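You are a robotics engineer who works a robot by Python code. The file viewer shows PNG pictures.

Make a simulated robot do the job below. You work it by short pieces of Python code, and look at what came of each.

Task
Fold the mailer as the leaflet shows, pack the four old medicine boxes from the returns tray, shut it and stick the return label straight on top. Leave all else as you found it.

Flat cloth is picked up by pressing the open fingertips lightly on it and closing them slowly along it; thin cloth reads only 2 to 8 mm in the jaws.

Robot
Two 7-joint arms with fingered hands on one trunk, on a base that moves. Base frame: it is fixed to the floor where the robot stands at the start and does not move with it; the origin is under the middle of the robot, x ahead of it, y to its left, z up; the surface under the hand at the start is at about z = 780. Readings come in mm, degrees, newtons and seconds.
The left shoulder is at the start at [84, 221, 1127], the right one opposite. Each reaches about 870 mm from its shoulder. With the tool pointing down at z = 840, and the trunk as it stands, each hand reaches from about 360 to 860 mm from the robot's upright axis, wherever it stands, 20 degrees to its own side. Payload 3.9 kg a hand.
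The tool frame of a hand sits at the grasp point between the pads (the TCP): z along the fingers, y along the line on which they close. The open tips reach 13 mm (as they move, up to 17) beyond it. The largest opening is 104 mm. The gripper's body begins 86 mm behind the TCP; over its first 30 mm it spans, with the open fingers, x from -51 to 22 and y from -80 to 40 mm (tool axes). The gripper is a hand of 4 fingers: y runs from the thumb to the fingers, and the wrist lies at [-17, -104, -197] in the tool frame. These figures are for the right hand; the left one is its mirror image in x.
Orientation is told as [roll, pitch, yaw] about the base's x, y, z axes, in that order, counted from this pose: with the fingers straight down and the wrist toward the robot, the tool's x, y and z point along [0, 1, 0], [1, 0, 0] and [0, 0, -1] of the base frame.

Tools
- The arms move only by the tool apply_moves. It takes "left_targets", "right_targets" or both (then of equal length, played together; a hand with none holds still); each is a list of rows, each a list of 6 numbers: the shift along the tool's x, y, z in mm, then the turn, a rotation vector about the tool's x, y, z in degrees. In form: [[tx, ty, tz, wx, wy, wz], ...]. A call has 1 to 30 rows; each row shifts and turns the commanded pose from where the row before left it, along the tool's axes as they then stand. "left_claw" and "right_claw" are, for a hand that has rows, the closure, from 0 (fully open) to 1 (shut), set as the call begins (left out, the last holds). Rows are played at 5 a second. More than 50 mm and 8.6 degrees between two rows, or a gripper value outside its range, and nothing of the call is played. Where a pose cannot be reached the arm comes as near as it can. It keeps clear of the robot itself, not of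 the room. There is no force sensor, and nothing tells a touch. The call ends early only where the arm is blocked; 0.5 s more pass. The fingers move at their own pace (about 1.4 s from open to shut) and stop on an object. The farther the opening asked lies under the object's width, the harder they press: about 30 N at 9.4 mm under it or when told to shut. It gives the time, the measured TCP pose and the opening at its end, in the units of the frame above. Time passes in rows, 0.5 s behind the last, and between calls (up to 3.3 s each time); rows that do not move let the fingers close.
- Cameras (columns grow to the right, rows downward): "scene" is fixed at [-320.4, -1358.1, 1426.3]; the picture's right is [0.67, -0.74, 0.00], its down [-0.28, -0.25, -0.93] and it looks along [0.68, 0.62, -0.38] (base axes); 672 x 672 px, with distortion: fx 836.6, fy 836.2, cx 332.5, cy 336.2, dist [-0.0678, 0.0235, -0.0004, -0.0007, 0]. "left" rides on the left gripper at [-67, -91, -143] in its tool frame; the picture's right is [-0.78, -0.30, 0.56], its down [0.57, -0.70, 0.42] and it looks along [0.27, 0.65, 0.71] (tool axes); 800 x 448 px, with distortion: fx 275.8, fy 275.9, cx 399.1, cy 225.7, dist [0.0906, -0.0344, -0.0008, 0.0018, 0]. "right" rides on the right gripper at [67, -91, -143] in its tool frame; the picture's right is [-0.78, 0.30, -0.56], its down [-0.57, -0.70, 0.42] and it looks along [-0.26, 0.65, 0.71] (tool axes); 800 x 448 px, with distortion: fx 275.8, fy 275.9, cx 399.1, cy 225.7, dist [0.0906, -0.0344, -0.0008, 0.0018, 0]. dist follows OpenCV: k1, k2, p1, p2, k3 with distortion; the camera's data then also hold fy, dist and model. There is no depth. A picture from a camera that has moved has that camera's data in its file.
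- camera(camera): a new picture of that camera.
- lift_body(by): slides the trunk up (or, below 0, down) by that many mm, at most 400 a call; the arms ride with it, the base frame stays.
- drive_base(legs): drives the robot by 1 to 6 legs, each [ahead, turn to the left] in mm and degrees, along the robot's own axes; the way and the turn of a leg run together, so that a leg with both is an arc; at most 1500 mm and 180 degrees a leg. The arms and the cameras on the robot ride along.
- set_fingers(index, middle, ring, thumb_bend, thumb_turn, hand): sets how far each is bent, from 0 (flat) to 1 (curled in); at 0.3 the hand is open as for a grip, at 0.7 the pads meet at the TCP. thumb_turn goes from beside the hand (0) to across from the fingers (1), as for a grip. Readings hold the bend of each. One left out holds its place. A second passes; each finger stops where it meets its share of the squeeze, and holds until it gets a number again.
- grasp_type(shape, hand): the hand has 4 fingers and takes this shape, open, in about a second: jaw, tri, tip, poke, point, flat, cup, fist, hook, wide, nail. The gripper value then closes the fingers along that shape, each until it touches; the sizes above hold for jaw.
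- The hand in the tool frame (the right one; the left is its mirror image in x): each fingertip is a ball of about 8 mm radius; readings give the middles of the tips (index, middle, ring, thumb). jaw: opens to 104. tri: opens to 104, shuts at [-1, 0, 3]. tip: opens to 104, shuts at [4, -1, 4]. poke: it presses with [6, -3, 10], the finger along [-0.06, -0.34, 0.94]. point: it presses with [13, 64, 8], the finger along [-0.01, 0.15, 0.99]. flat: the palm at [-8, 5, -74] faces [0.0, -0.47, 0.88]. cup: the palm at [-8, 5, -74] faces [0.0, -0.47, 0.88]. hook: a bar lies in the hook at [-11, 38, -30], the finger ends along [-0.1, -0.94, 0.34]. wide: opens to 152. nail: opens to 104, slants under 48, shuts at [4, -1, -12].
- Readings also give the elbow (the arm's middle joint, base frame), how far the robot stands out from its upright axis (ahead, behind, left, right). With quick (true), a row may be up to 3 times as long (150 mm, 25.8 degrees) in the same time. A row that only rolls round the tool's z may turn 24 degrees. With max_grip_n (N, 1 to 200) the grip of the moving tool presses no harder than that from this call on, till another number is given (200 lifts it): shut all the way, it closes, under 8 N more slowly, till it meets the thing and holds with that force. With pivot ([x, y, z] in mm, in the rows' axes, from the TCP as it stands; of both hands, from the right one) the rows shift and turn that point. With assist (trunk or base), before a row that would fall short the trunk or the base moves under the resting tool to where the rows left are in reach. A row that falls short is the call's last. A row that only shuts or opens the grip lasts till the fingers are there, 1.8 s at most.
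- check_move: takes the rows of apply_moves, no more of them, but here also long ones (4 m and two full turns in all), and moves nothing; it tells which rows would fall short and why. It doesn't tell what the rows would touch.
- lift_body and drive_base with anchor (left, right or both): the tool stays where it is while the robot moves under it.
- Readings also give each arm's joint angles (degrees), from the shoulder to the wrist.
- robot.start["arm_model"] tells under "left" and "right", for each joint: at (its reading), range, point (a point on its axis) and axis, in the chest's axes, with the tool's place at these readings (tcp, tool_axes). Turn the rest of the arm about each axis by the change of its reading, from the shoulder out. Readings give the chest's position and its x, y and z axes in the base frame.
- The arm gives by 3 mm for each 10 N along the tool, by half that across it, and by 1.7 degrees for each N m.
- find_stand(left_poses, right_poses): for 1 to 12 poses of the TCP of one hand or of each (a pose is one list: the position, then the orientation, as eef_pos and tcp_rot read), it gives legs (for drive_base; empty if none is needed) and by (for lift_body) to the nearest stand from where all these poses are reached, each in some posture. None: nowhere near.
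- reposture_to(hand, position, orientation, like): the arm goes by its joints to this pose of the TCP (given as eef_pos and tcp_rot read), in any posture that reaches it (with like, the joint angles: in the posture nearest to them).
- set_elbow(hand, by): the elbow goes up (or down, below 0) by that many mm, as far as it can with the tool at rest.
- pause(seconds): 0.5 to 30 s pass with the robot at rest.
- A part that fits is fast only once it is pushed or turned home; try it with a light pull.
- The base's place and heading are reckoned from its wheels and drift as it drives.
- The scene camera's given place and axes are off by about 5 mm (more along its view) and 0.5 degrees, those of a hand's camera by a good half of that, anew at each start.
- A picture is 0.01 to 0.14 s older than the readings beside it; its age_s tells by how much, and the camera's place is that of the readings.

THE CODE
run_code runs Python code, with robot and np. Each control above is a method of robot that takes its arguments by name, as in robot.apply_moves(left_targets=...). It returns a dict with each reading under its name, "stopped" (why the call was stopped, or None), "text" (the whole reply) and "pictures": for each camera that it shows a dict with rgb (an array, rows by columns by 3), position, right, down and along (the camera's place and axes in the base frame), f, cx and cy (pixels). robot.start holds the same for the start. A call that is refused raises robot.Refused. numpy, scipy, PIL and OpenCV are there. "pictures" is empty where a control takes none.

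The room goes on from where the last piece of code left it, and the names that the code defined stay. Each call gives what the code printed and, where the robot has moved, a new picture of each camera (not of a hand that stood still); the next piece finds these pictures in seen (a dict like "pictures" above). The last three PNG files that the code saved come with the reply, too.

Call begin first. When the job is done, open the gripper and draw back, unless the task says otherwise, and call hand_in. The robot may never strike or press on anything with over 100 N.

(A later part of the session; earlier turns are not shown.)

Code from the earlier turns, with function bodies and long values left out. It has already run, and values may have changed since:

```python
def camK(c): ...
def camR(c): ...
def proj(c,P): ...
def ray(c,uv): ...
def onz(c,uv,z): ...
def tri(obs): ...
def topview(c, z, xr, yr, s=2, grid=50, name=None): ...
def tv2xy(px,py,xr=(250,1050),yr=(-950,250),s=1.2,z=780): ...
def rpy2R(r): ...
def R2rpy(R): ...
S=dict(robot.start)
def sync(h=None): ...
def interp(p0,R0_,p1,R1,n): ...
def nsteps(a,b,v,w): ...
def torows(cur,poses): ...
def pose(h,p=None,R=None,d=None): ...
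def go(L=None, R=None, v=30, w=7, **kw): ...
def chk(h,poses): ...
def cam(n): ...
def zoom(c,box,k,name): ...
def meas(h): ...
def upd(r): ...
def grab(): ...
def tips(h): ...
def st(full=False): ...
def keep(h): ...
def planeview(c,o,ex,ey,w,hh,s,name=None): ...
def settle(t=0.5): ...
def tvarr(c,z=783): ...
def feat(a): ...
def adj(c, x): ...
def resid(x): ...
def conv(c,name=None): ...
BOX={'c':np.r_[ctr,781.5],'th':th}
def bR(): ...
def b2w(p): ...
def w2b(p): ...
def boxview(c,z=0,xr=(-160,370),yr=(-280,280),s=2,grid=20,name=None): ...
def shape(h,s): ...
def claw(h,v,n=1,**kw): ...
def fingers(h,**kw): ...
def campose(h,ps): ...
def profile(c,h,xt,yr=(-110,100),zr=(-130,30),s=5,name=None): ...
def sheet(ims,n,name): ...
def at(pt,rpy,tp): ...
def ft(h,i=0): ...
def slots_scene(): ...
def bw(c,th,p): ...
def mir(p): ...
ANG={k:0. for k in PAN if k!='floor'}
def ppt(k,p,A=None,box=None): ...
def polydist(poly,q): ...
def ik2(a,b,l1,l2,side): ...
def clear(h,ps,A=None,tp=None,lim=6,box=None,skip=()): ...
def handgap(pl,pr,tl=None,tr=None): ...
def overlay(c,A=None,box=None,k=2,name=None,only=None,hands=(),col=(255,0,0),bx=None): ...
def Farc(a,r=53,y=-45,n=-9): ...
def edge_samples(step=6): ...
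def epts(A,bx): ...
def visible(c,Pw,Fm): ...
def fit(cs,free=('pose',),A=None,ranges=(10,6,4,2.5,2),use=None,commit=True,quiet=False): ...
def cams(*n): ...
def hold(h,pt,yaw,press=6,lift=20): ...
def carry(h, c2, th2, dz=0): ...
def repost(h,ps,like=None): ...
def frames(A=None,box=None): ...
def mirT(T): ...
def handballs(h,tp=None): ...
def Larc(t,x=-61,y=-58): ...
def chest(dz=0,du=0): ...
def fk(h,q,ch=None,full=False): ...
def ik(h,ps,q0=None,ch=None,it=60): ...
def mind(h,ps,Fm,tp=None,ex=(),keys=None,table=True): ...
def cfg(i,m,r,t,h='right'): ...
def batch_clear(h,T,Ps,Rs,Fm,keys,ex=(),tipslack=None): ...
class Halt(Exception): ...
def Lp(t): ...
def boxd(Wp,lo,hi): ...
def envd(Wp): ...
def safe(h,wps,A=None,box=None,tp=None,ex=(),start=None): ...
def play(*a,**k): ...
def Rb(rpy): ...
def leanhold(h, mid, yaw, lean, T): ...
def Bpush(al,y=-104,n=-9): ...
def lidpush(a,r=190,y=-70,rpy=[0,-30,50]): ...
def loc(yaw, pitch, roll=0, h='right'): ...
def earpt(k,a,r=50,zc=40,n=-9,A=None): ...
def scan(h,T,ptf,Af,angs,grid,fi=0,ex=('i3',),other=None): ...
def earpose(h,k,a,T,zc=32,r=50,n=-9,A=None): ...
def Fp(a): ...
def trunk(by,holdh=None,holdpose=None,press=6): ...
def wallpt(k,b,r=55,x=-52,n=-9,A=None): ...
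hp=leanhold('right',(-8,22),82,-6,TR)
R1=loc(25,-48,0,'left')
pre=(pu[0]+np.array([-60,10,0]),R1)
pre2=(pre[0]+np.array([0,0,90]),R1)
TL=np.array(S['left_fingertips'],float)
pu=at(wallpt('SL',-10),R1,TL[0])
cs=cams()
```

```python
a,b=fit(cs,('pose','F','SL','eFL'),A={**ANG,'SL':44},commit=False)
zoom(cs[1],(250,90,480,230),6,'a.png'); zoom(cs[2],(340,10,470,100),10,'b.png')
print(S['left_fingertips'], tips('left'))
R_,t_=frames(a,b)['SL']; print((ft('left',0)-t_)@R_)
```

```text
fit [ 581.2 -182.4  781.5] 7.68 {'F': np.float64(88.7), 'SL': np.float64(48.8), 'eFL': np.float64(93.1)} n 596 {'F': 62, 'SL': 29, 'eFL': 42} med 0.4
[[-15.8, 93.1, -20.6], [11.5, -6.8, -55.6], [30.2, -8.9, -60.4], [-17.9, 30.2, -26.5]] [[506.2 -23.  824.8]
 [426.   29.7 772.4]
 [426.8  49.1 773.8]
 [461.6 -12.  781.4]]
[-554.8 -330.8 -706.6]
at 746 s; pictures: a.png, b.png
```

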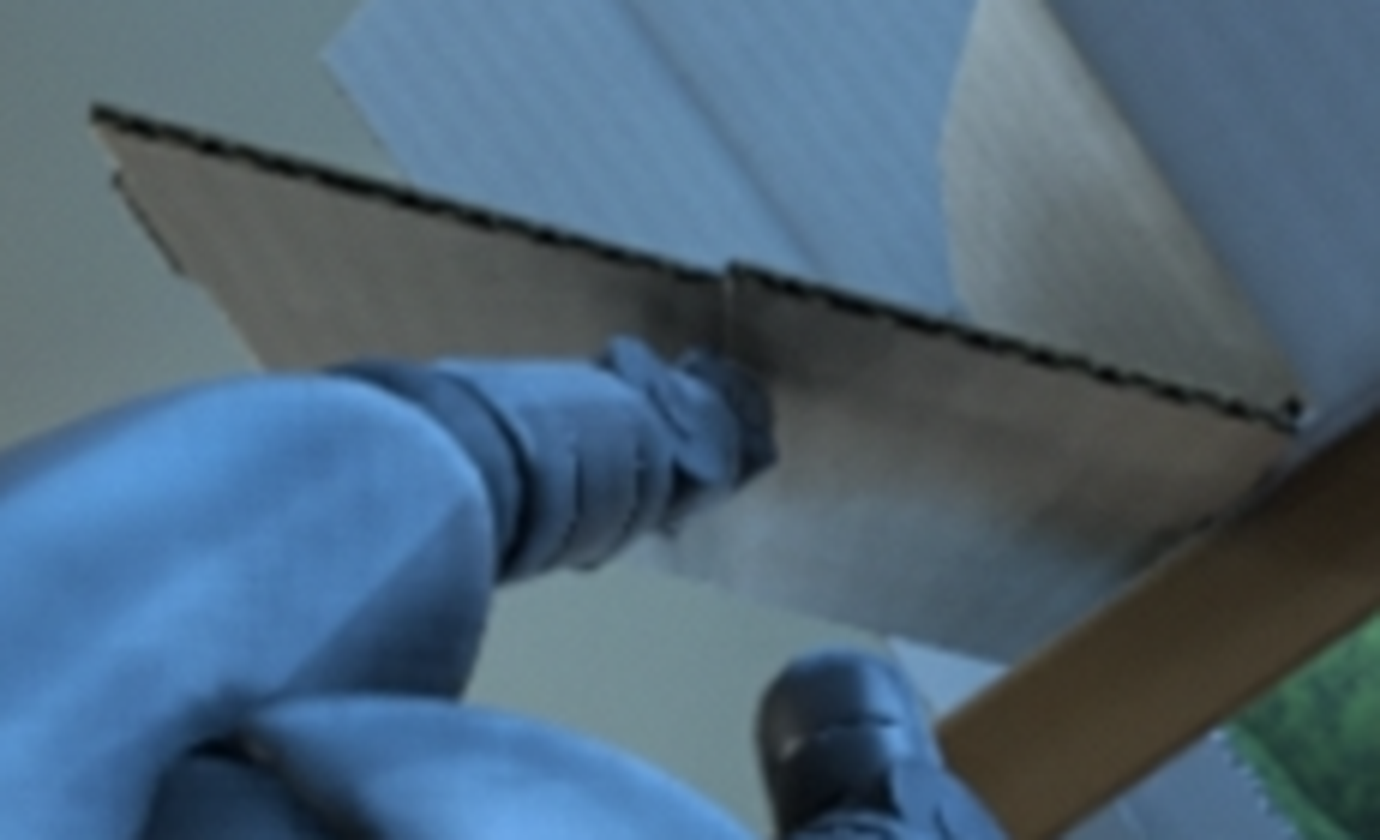

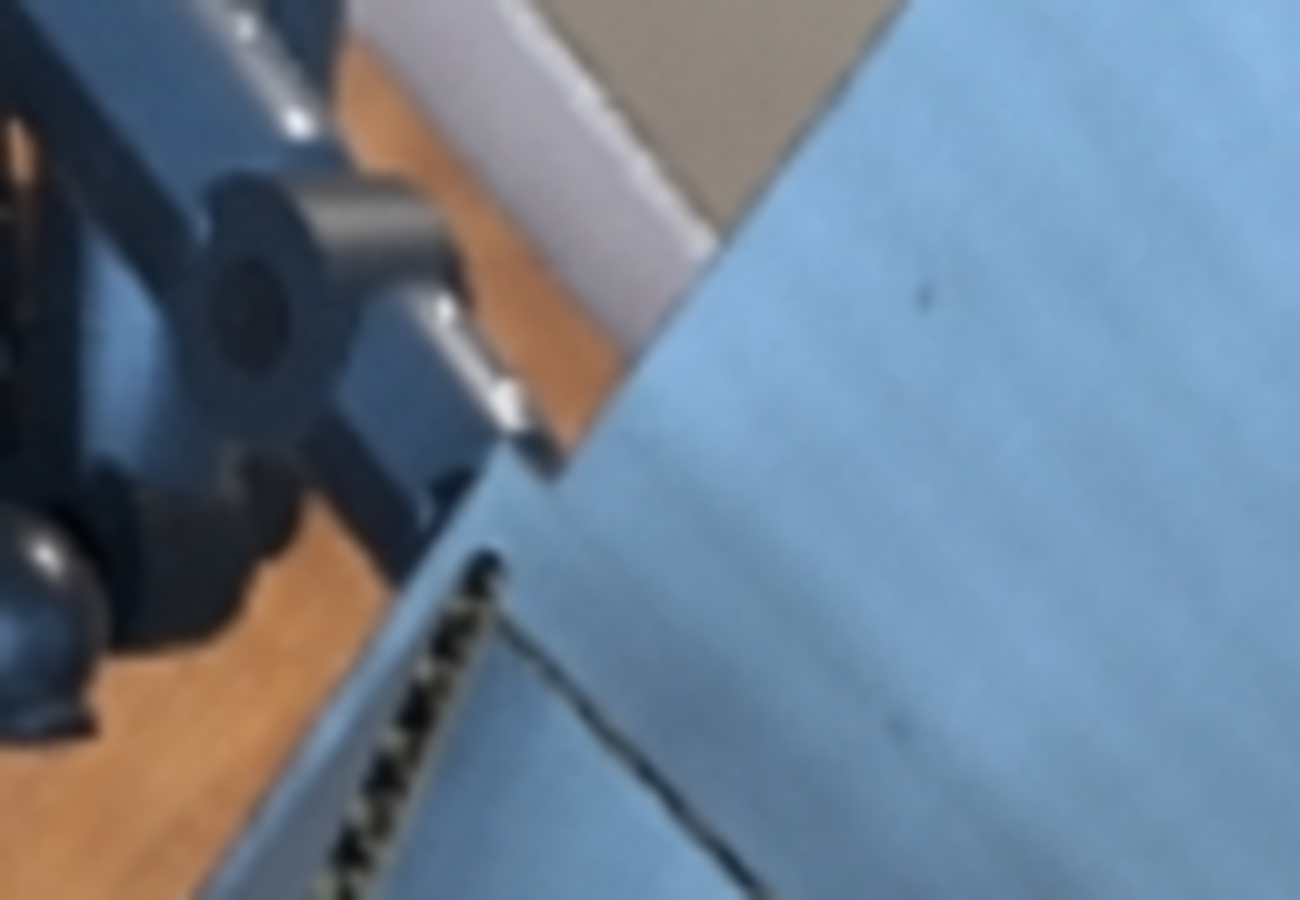

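```python
tm=tips('left')[0]; print(w2b(tm))
go(L=at(tm,R1,TL[0]),v=4); settle(0.6)
st(); print(S['left_fingertips'][0], w2b(tips('left')[0]))
cs=cams(); a,b=fit(cs,('pose','F','SL','eFL'),A={**ANG,'SL':52},commit=False)
zoom(cs[1],(250,90,480,230),6,'a.png')
```

```text
[-52.1 167.   43.3]
left [465.1   6.4 753.8] [  0.2 -48.2 -17.6] err [-1.   1.7  0.5] [ 0.1 -0.2 -0.1] w 48.2 fingers [0.02, 1.0, 1.0, 0.99, 0.87]
right [ 577.4 -161.1  793.3] [-6.3 -1.1 89.7] err [0.8 0.1 5.6] [ 0.2 -0.5  0.1] w 93.2 jaw [0.3, 0.3, 0.3, 0.38, 0.98]
t 750.6 base [16.0, -131.4, -23.0] chest [  67.  -114.8 1162.9] stopped None
[-16.4, 93.2, -19.7] [-53.1 166.4  54.9]
fit [ 581.3 -181.3  781.5] 7.59 {'F': np.float64(88.5), 'SL': np.float64(56.0), 'eFL': np.float64(94.4)} n 509 {'F': 64, 'SL': 28, 'eFL': 41} med 0.37
at 753 s; pictures: scene, left, a.png
```

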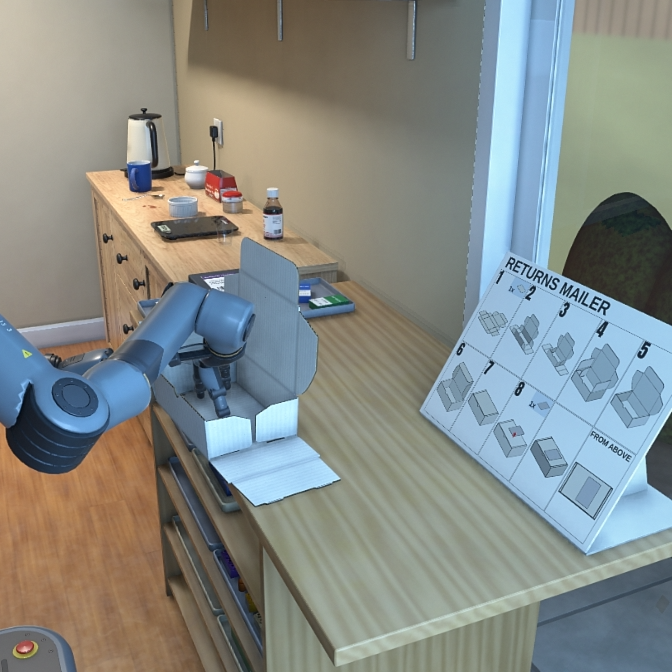

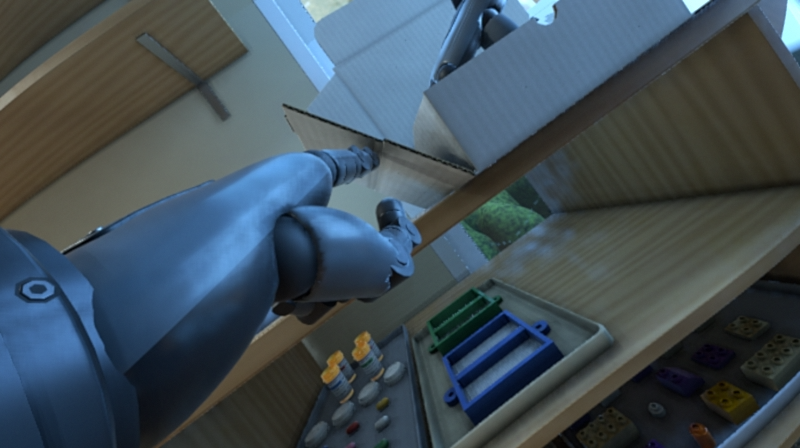

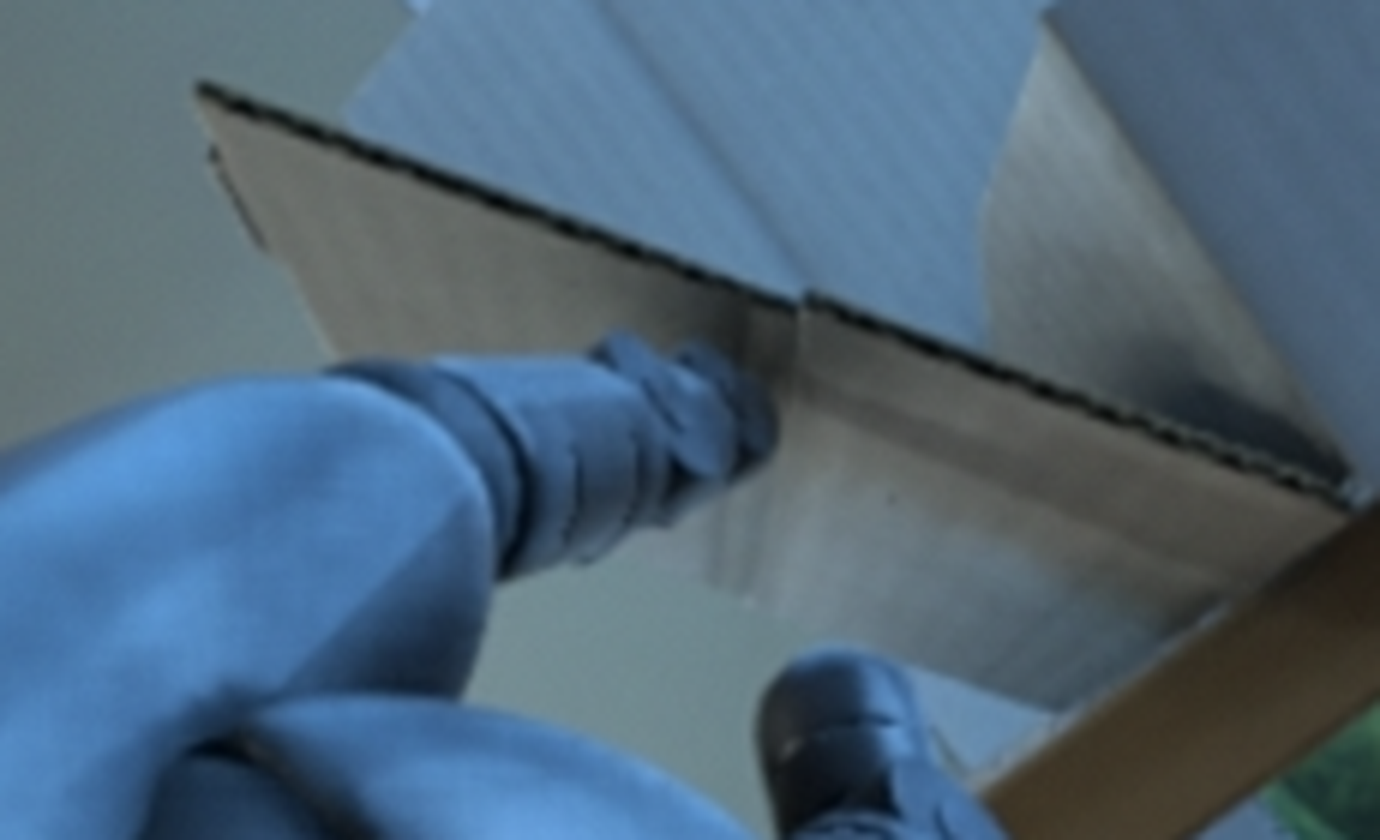

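```python
nrm=bR()@np.array([0,np.sin(np.radians(55)),-np.cos(np.radians(55))])
go(L=pose('left',d=nrm*8+bR()@np.array([-8,3,0])),v=4); settle(0.5)
st(); print(S['left_fingertips'][0], w2b(tips('left')[0]))
cs=cams(); a,b=fit(cs,('pose','F','SL','eFL'),A={**ANG,'SL':52},commit=False)
zoom(cs[1],(250,90,480,230),6,'a.png')
```

```text
left [457.1  15.1 749.2] [  0.2 -48.2 -17.6] err [0.2 2.  0.4] [ 0.1 -0.2 -0.1] w 48.2 fingers [0.02, 1.0, 1.0, 0.99, 0.87]
right [ 577.4 -161.2  793.2] [-6.3 -1.  89.6] err [ 0.8 -0.1  5.5] [ 0.1 -0.5 -0. ] w 93.2 jaw [0.3, 0.3, 0.3, 0.38, 0.98]
t 757.3 base [16.0, -131.4, -23.0] chest [  66.9 -114.8 1162.9] stopped None
[-16.4, 93.2, -19.7] [-59.9 176.1  50.3]
fit [ 580.8 -181.3  781.5] 7.82 {'F': np.float64(88.6), 'SL': np.float64(55.8), 'eFL': np.float64(92.1)} n 601 {'F': 63, 'SL': 29, 'eFL': 41} med 0.39
at 759 s; pictures: scene, left, a.png
```

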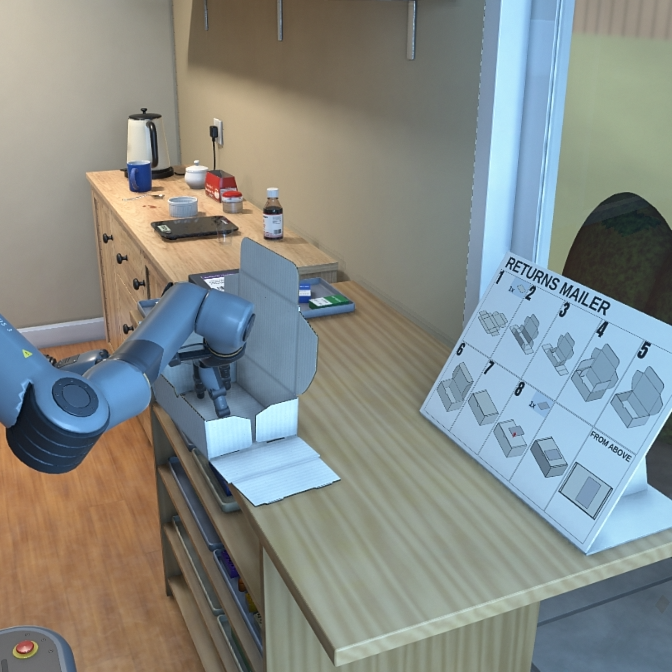

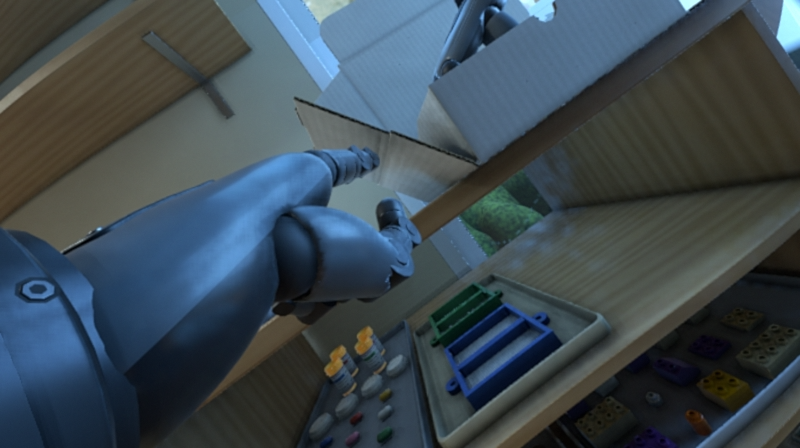

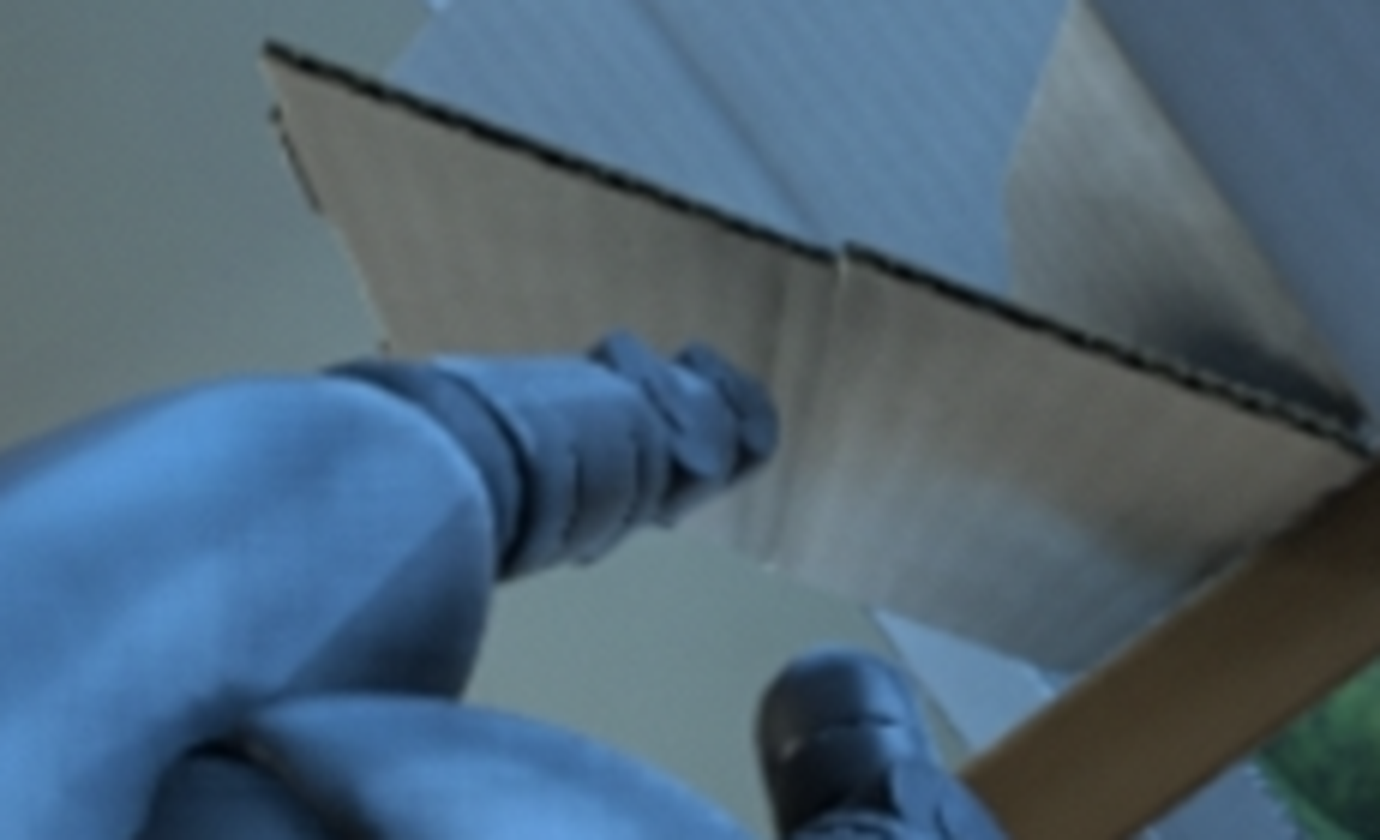

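```python
ANG.update(a); BOX.update(b); ANG['PL']=0.
TLc=np.array(S['left_fingertips'],float)
w1=pose('left',d=[-45,25,0]); w2=pose('left',d=[-45,80,60])
R2=loc(90,-50,0,'left')
w3=(b2w([-10,270,75]),R2)
print(w3[0],R2rpy(R2))
print(safe('left',[w1,w2,w3],tp=TLc))
TJ=mirT(np.array([[9,29,9],[-11,29,10],[-32,29,6],[0,-29,6.]]))
print(safe('left',[w3],tp=TJ,start=w3))
print(chk('left',[w1,w2,w3]))
print(ik('left',w3,[25,45,-30,115,45,-70,20]))
```

```text
[534.2  84.8 856.5] [ -0.  -50.  -82.2]
((15.1, 'IL', 'i3', 0), (47.2, 'tray', 'wrist', 2))
((41.6, 'IL', 'm2', 0), (47.2, 'tray', 'wrist', 0))
every row is in reach
left fingertips at the last pose, as now bent (base frame): [[494.0, -177.0, 943.0], [546.0, -97.0, 889.0], [566.0, -97.0, 891.0], [505.0, -134.0, 898.0]]
(array([  2.9,  43.3,  -2.1,  95.3, 129.4, -77.6, -83.9]), 0.05114559774512627)
at 762 s; pictures: scene
```

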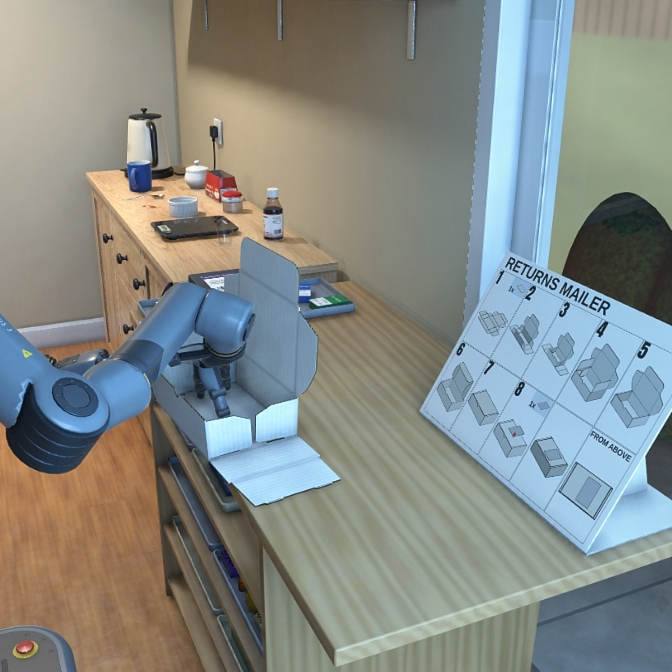

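```python
w3=(b2w([-10,275,90]),loc(85,-48,0,'left'))
go(L=[w1,w2],v=25); go(L=w3,v=25,w=6)
shape('left','jaw'); claw('left',0.6,n=5); settle(0.5)
TL=np.array(S['left_fingertips'],float); print(TL); st(True)
cs=cams(); fit(cs,('pose','F','SL','eFL','eBL'))
overlay(cs[1],k=2,name='a.png',hands=('left',))
```

```text
[[ -9.   27.9   3.7]
 [ 10.4  29.2   4.5]
 [ 32.4  29.1   0.6]
 [ -0.3 -29.5   2.8]]
left [531.7  89.7 872.8] [  0.3 -47.8 -77.6] err [-1.8 -0.1  1.3] [ 0.2 -0.2 -0.2] w 41.2 jaw [0.54, 0.54, 0.54, 0.54, 1.0]
   joints [18.2, 76.9, -56.2, 95.5, 0.2, 57.8, 50.1] elbow [ 204.4  384.4 1090.4] 
   tips [[527.5, 66.8, 891.0], [546.8, 69.6, 891.4], [567.6, 77.3, 894.1], [527.6, 107.0, 849.1]]
right [ 577.4 -161.1  793.2] [-6.3 -1.  89.7] err [0.8 0.1 5.5] [ 0.1 -0.5  0.1] w 95.5 jaw [0.3, 0.3, 0.3, 0.38, 0.97]
   joints [30.4, 44.1, -44.6, 109.5, 71.2, -61.7, -40.1] elbow [ 310.7 -504.3  986.7] 
   tips [[566.4, -102.9, 789.1], [589.3, -101.6, 792.0], [613.3, -101.4, 797.6], [575.6, -217.8, 790.0]]
t 774.0 base [16.0, -131.4, -23.0] chest [  67.1 -114.7 1163.3] stopped None
fit [ 581.  -181.1  781.5] 7.82 {'F': np.float64(87.4), 'SL': np.float64(55.2), 'eFL': np.float64(93.9), 'eBL': np.float64(92.6)} n 530 {'F': 78, 'SL': 21, 'eFL': 31, 'eBL': 1} med 0.4
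at 776 s; pictures: scene, left, a.png
```

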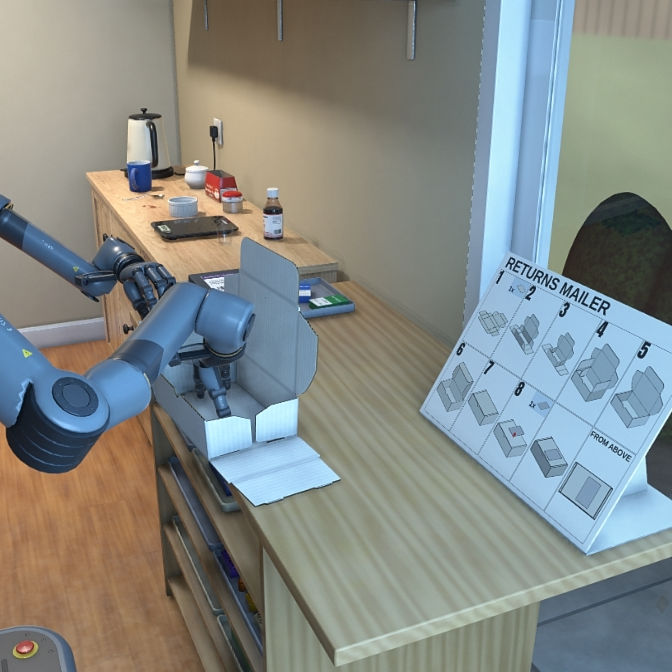

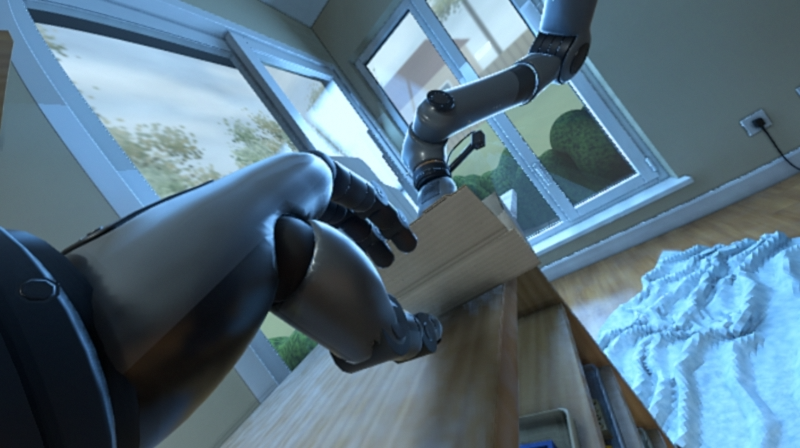

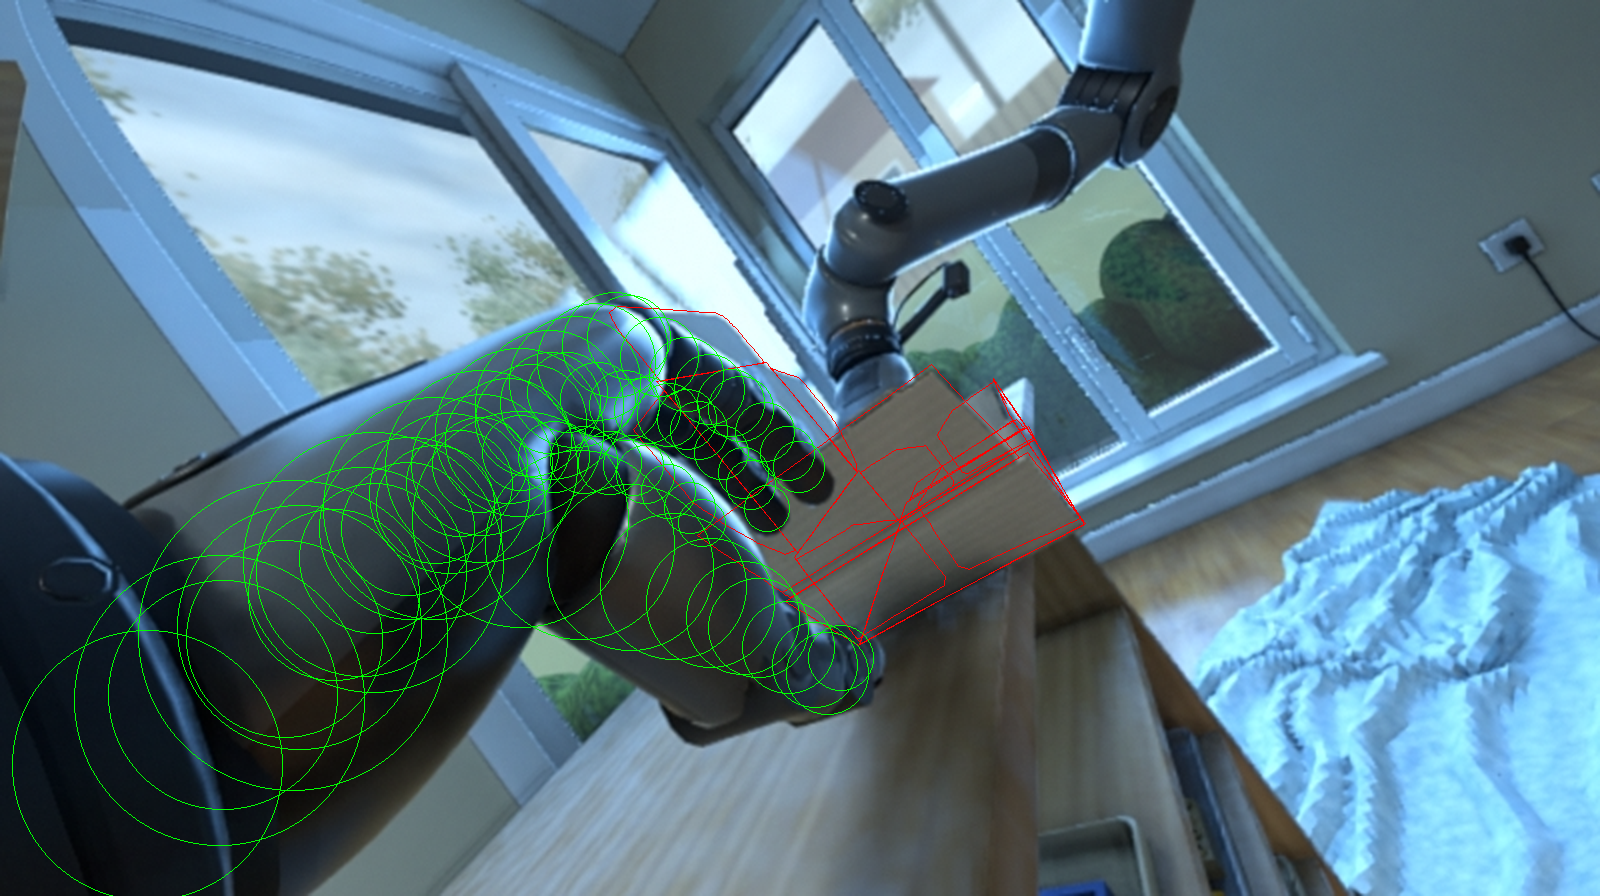

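```python
def sideA(s,b,g,fr=0.5): return {**ANG,'S'+s:b,'P'+s:g*fr,'I'+s:g*(1-fr)}
def rollpose(h,b,g,pitch,r,T,x0=2,yaw=90,fr=0.5):
    s='L' if h=='left' else 'R'; sg=1 if s=='L' else -1
    A=sideA(s,b,g,fr); Fm=frames(A); R_,t_=Fm['I'+s]
    ps=at(R_@np.array([x0,sg*(191.5+r),-30])+t_,loc(yaw,pitch,0,h),T[1])
    for _ in range(12):
        d=mind(h,ps,Fm,T,keys=['I'+s],table=False,ex=('t1','t2','t3'))
        ps=(ps[0]+R_[:,2]*d[0],ps[1])
        if abs(d[0])<0.15: break
    return ps,d[2],A
def rollinfo(h,b,g,pitch,r,T,**k):
    s='L' if h=='left' else 'R'
    ps,part,A=rollpose(h,b,g,pitch,r,T,**k); Fm=frames(A)
    o=mind(h,ps,Fm,T,keys=[q for q in Fm if q!='I'+s])
    th=mind(h,ps,Fm,T,keys=['I'+s],ex=[n for n in set(handballs(h,T)[1]) if n[0]!='t'],table=False)
    print(b,g,pitch,r,part,o,'thumbI',th[0],'mid',w2b(ps[0]+ps[1]@T[1]).round(0),'th',w2b(ps[0]+ps[1]@T[3]).round(0))
    return ps
PLAN=[(55,0,-48,45),(72,0,-48,45),(89,0,-48,45),(89,25,-45,45),(89,45,-40,42),(89,60,-35,40),(89,80,-30,37),(89,100,-22,37),(89,120,-10,40),(89,135,-3,45),(89,145,0,50)]
PS=[rollinfo('left',*p,TL) for p in PLAN]
print(chk('left',PS))
```

```text
55 0 -48 45 m2 (36.5, 'table', 't3') thumbI 71.2 mid [  2. 203.  85.] th [ -9. 244.  43.]
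72 0 -48 45 m2 (39.1, 'PL', 'm3') thumbI 59.3 mid [  2. 168. 109.] th [ -9. 209.  67.]
89 0 -48 45 m2 (37.8, 'PL', 'm3') thumbI 44.6 mid [  2. 130. 120.] th [ -9. 170.  77.]
89 25 -45 45 m3 (23.9, 'PL', 't3') thumbI 23.9 mid [  2. 105. 120.] th [ -9. 148.  79.]
89 45 -40 42 m3 (12.8, 'SL', 't3') thumbI 14.4 mid [  2.  91. 111.] th [ -9. 137.  75.]
89 60 -35 40 m3 (7.2, 'SL', 't3') thumbI 10.9 mid [  2.  84. 102.] th [ -9. 133.  70.]
89 80 -30 37 m3 (4.0, 'SL', 't3') thumbI 12.1 mid [ 2. 78. 89.] th [ -9. 129.  61.]
89 100 -22 37 m3 (3.3, 'SL', 't3') thumbI 15.7 mid [ 2. 74. 76.] th [ -9. 129.  55.]
89 120 -10 40 i3 (4.2, 'SL', 't3') thumbI 17.7 mid [ 2. 71. 60.] th [ -9. 129.  52.]
89 135 -3 45 i3 (5.1, 'SL', 't3') thumbI 16.3 mid [ 2. 72. 46.] th [ -9. 130.  45.]
89 145 0 50 i3 (6.8, 'SL', 't3') thumbI 14.7 mid [ 2. 73. 35.] th [ -9. 132.  37.]
every row is in reach
left fingertips at the last pose, as now bent (base frame): [[461.0, -325.0, 820.0], [480.0, -331.0, 820.0], [500.0, -337.0, 823.0], [486.0, -272.0, 821.0]]
at 778 s; pictures: scene
```

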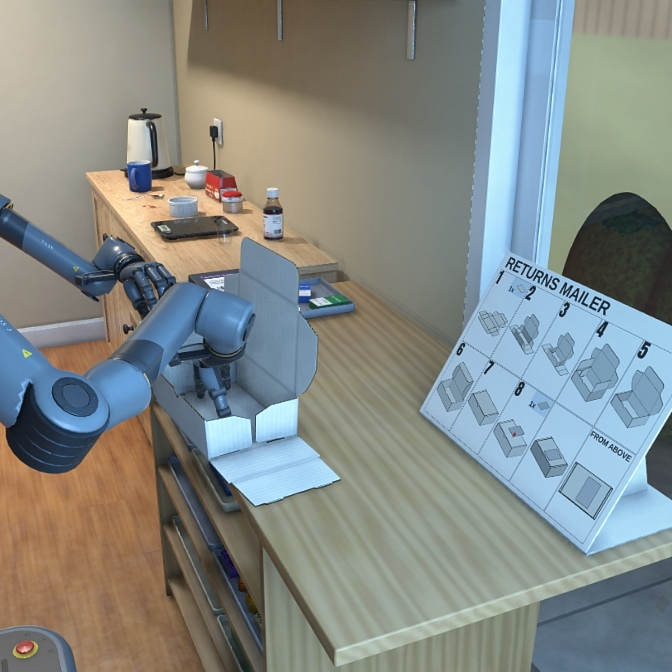

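```python
go(R=(hp[0]+[0,0,12],hp[1]),v=6); claw('right',0.35,n=4); settle(0.5)
TR=np.array(S['right_fingertips'],float); print(TR)
hp=leanhold('right',(-12,-32),84,-6,TR)
print([w2b(hp[0]+hp[1]@TR[i]).round(0).tolist() for i in range(4)])
print([mind('right',hp,frames(sideA('L',89,g)),TR,keys=['IL','lid','F','B','eFR','eBR'],table=False) for g in (45,70,90,110)])
print([handgap(p,hp,TL,TR) for p in PS[3:]])
go(R=(hp[0]+[0,0,12],hp[1]),v=15); go(R=(hp[0]+[0,0,-6],hp[1]),v=5); settle(0.5); st()
cs=cams(); fit(cs,('pose','F','SL','eFL','eBL','lid'))
```

```text
[[ 11.1  40.6   3.4]
 [-11.3  40.6   4.2]
 [-33.2  41.3   0.7]
 [  0.1 -42.    3.2]]
[[-13.0, 10.0, 9.0], [9.0, 7.0, 11.0], [31.0, 6.0, 16.0], [-11.0, -74.0, 10.0]]
[(25.2, 'eBR', 't2'), (25.2, 'eBR', 't2'), (20.5, 'IL', 'm1'), (12.2, 'IL', 'm1')]
[(87.7, 'm3', 'm1'), (71.4, 'm3', 'm1'), (60.2, 'm3', 'm1'), (48.2, 'm3', 'm1'), (36.1, 'm2', 'm1'), (22.9, 'm2', 'm1'), (15.4, 'm2', 'm1'), (11.3, 'm2', 'm1')]
left [532.8  90.  871.5] [  0.3 -47.8 -77.6] err [-0.7  0.2  0. ] [ 0.2 -0.2 -0.2] w 41.2 jaw [0.54, 0.54, 0.54, 0.54, 1.0]
right [ 577.6 -211.3  795.7] [-5.8 -0.9 91.5] err [-1.1  2.3  6.8] [ 0.7  0.1 -0.3] w 66.2 jaw [0.44, 0.44, 0.44, 0.45, 0.99]
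t 787.4 base [16.0, -131.4, -23.0] chest [  67.  -115.4 1163. ] stopped None
fit [ 582.  -181.3  781.5] 7.51 {'F': np.float64(87.5), 'SL': np.float64(55.6), 'eFL': np.float64(94.1), 'eBL': np.float64(93.4), 'lid': np.float64(-1.4)} n 561 {'F': 83, 'SL': 21, 'eFL': 28, 'eBL': 11, 'lid': 6} med 0.38
at 787 s; pictures: scene, right
```

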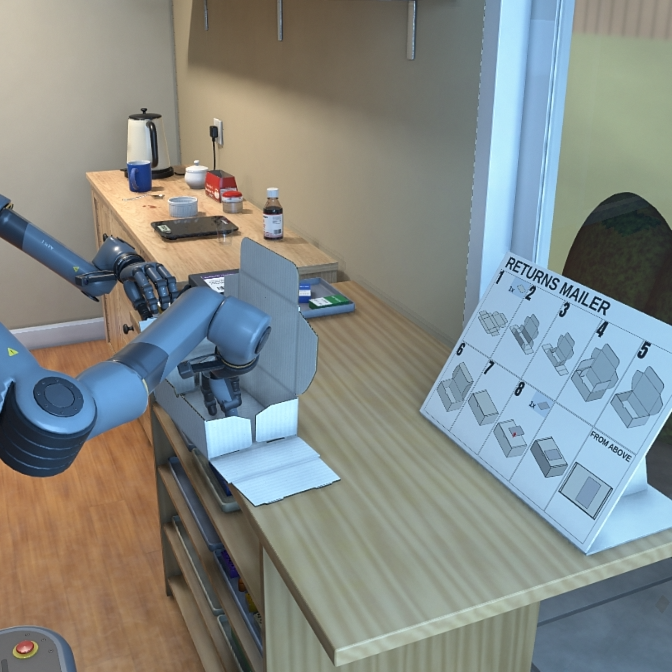

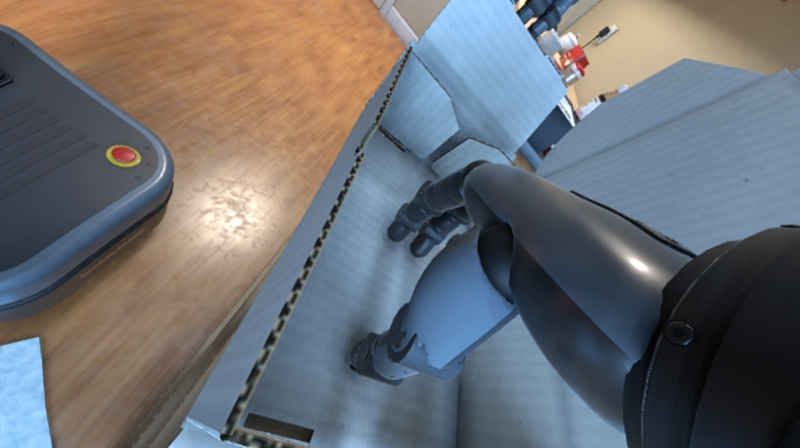

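```python
go(R=(hp[0]+[0,0,8],hp[1]),v=6)
hp=leanhold('right',(-12,-42),84,-6,TR)
go(R=(hp[0]+[0,0,8],hp[1]),v=10); go(R=(hp[0]+[0,0,-6],hp[1]),v=5)
PS=[rollpose('left',*p,TL)[0] for p in PLAN]
pre=(PS[0][0]+bR()@np.array([0,12,-6]),PS[0][1])
print(safe('left',[pre],tp=TL))
go(L=pre,v=15); go(L=PS[:5],v=7,w=4); settle(0.5); st()
cs=cams(); A=sideA('L',89,45); a,b=fit(cs,('pose','F','SL','PL','IL'),A=A,commit=False)
overlay(cs[1],A=a,bx=b,k=2,name='a.png',only=('SL','PL','IL','F','floor')); overlay(cs[2],A=a,bx=b,box=(300,0,700,250),k=4,name='b.png',only=('SL','PL','IL','F','floor'))
```

```text
((15.0, 'IL', 'm2', 0), (38.5, 'tray', 'wrist', 0))
left [557.  -64.1 880. ] [  0.4 -40.2 -82.6] err [-1.4  2.8  2.8] [-0.2 -0.3  0.1] w 40.5 jaw [0.54, 0.54, 0.54, 0.54, 1.0]
right [ 581.6 -222.6  796. ] [-5.9 -0.8 91.7] err [0.8 1.1 7.1] [0.6 0.  0.2] w 63.8 jaw [0.45, 0.45, 0.44, 0.46, 1.0]
t 796.3 base [16.0, -131.4, -23.0] chest [  66.6 -113.7 1164.3] stopped None
fit [ 581.2 -180.7  781.5] 7.75 {'F': np.float64(88.1), 'SL': np.float64(94.7), 'PL': np.float64(-0.5), 'IL': np.float64(33.5)} n 582 {'F': 86, 'SL': 22, 'PL': 0, 'IL': 59} med 0.33
at 796 s; pictures: scene, right, left, a.png, b.png
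```

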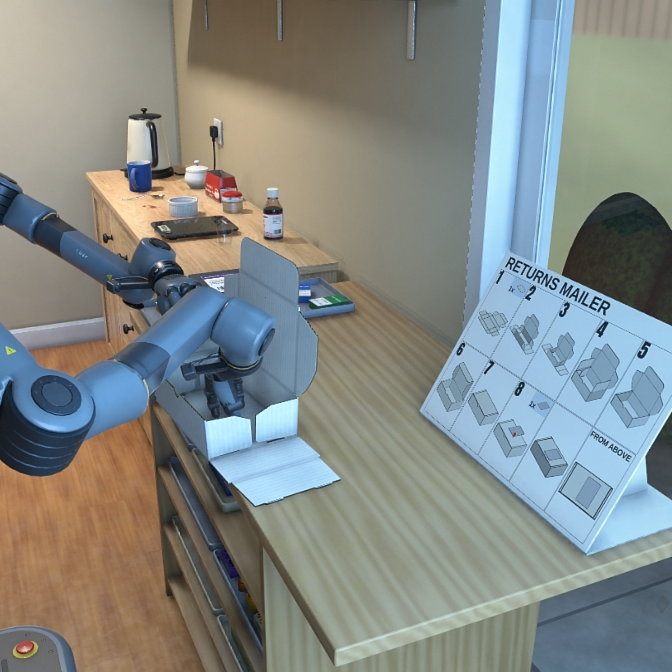

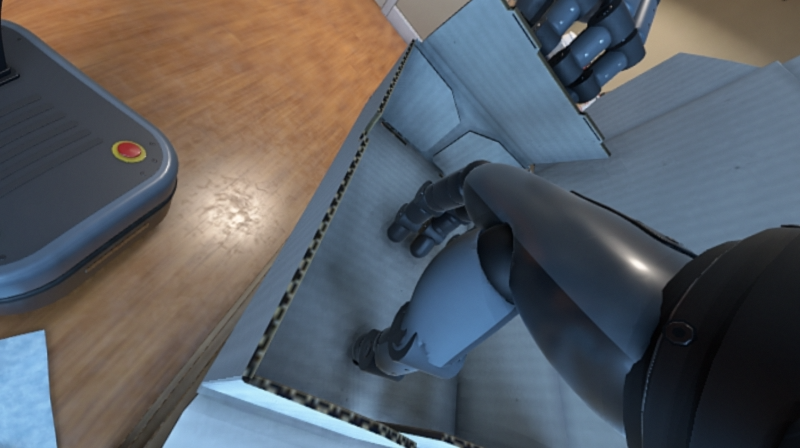

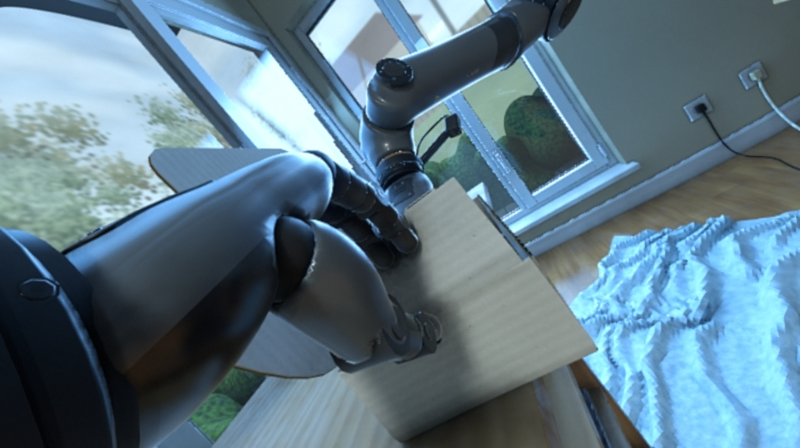

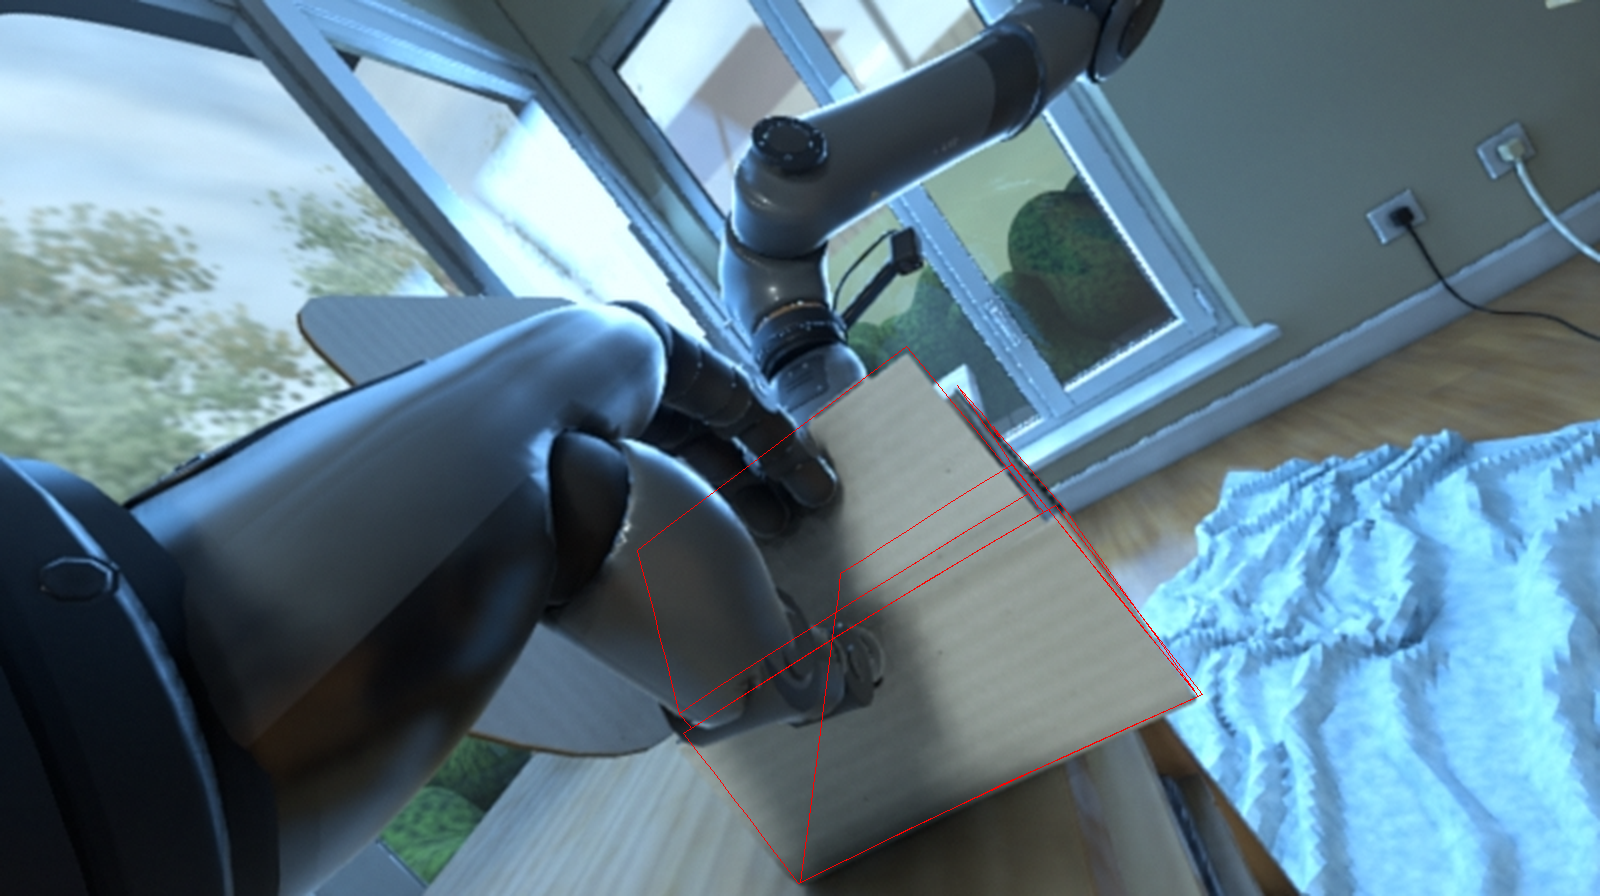

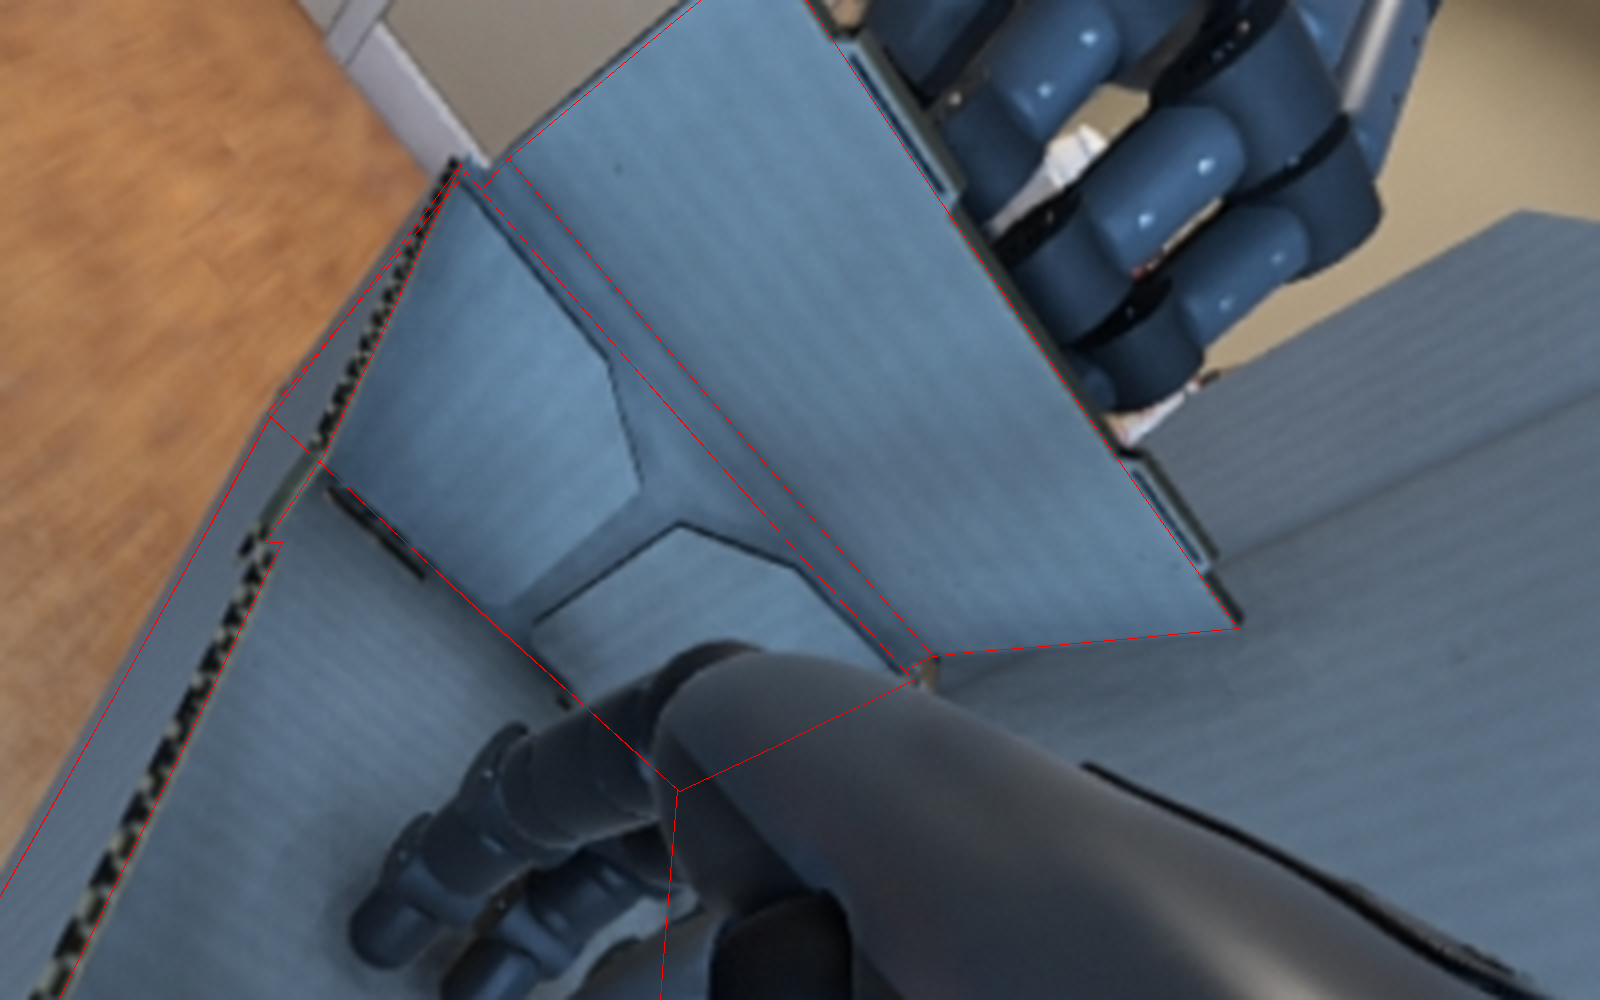

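```python
go(L=PS[5:8],v=6,w=3); settle(0.5); st()
cs=cams(); A=sideA('L',89,95); a,b=fit(cs,('pose','F','SL','PL','IL'),A=A,commit=False)
overlay(cs[1],A=a,bx=b,k=2,name='a.png',only=('SL','PL','IL','F','floor')); overlay(cs[2],A=a,bx=b,box=(300,0,700,250),k=4,name='b.png',only=('SL','PL','IL','F','floor'))
```

```text
left [559.5 -80.3 852.7] [  0.2 -22.  -82.6] err [-0.8  0.8  2.3] [ 0.  -0.2 -0. ] w 42.3 jaw [0.55, 0.54, 0.54, 0.54, 1.0]
right [ 581.6 -222.8  796. ] [-5.9 -0.8 91.7] err [0.8 0.9 7.1] [0.6 0.  0.2] w 64.0 jaw [0.45, 0.45, 0.44, 0.46, 1.0]
t 798.7 base [16.0, -131.4, -23.0] chest [  66.8 -114.1 1164.3] stopped None
fit [ 581.4 -180.6  781.5] 7.76 {'F': np.float64(88.1), 'SL': np.float64(87.5), 'PL': np.float64(92.6), 'IL': np.float64(0.6)} n 573 {'F': 83, 'SL': 31, 'PL': 0, 'IL': 34} med 0.38
at 799 s; pictures: scene, left, a.png, b.png
```

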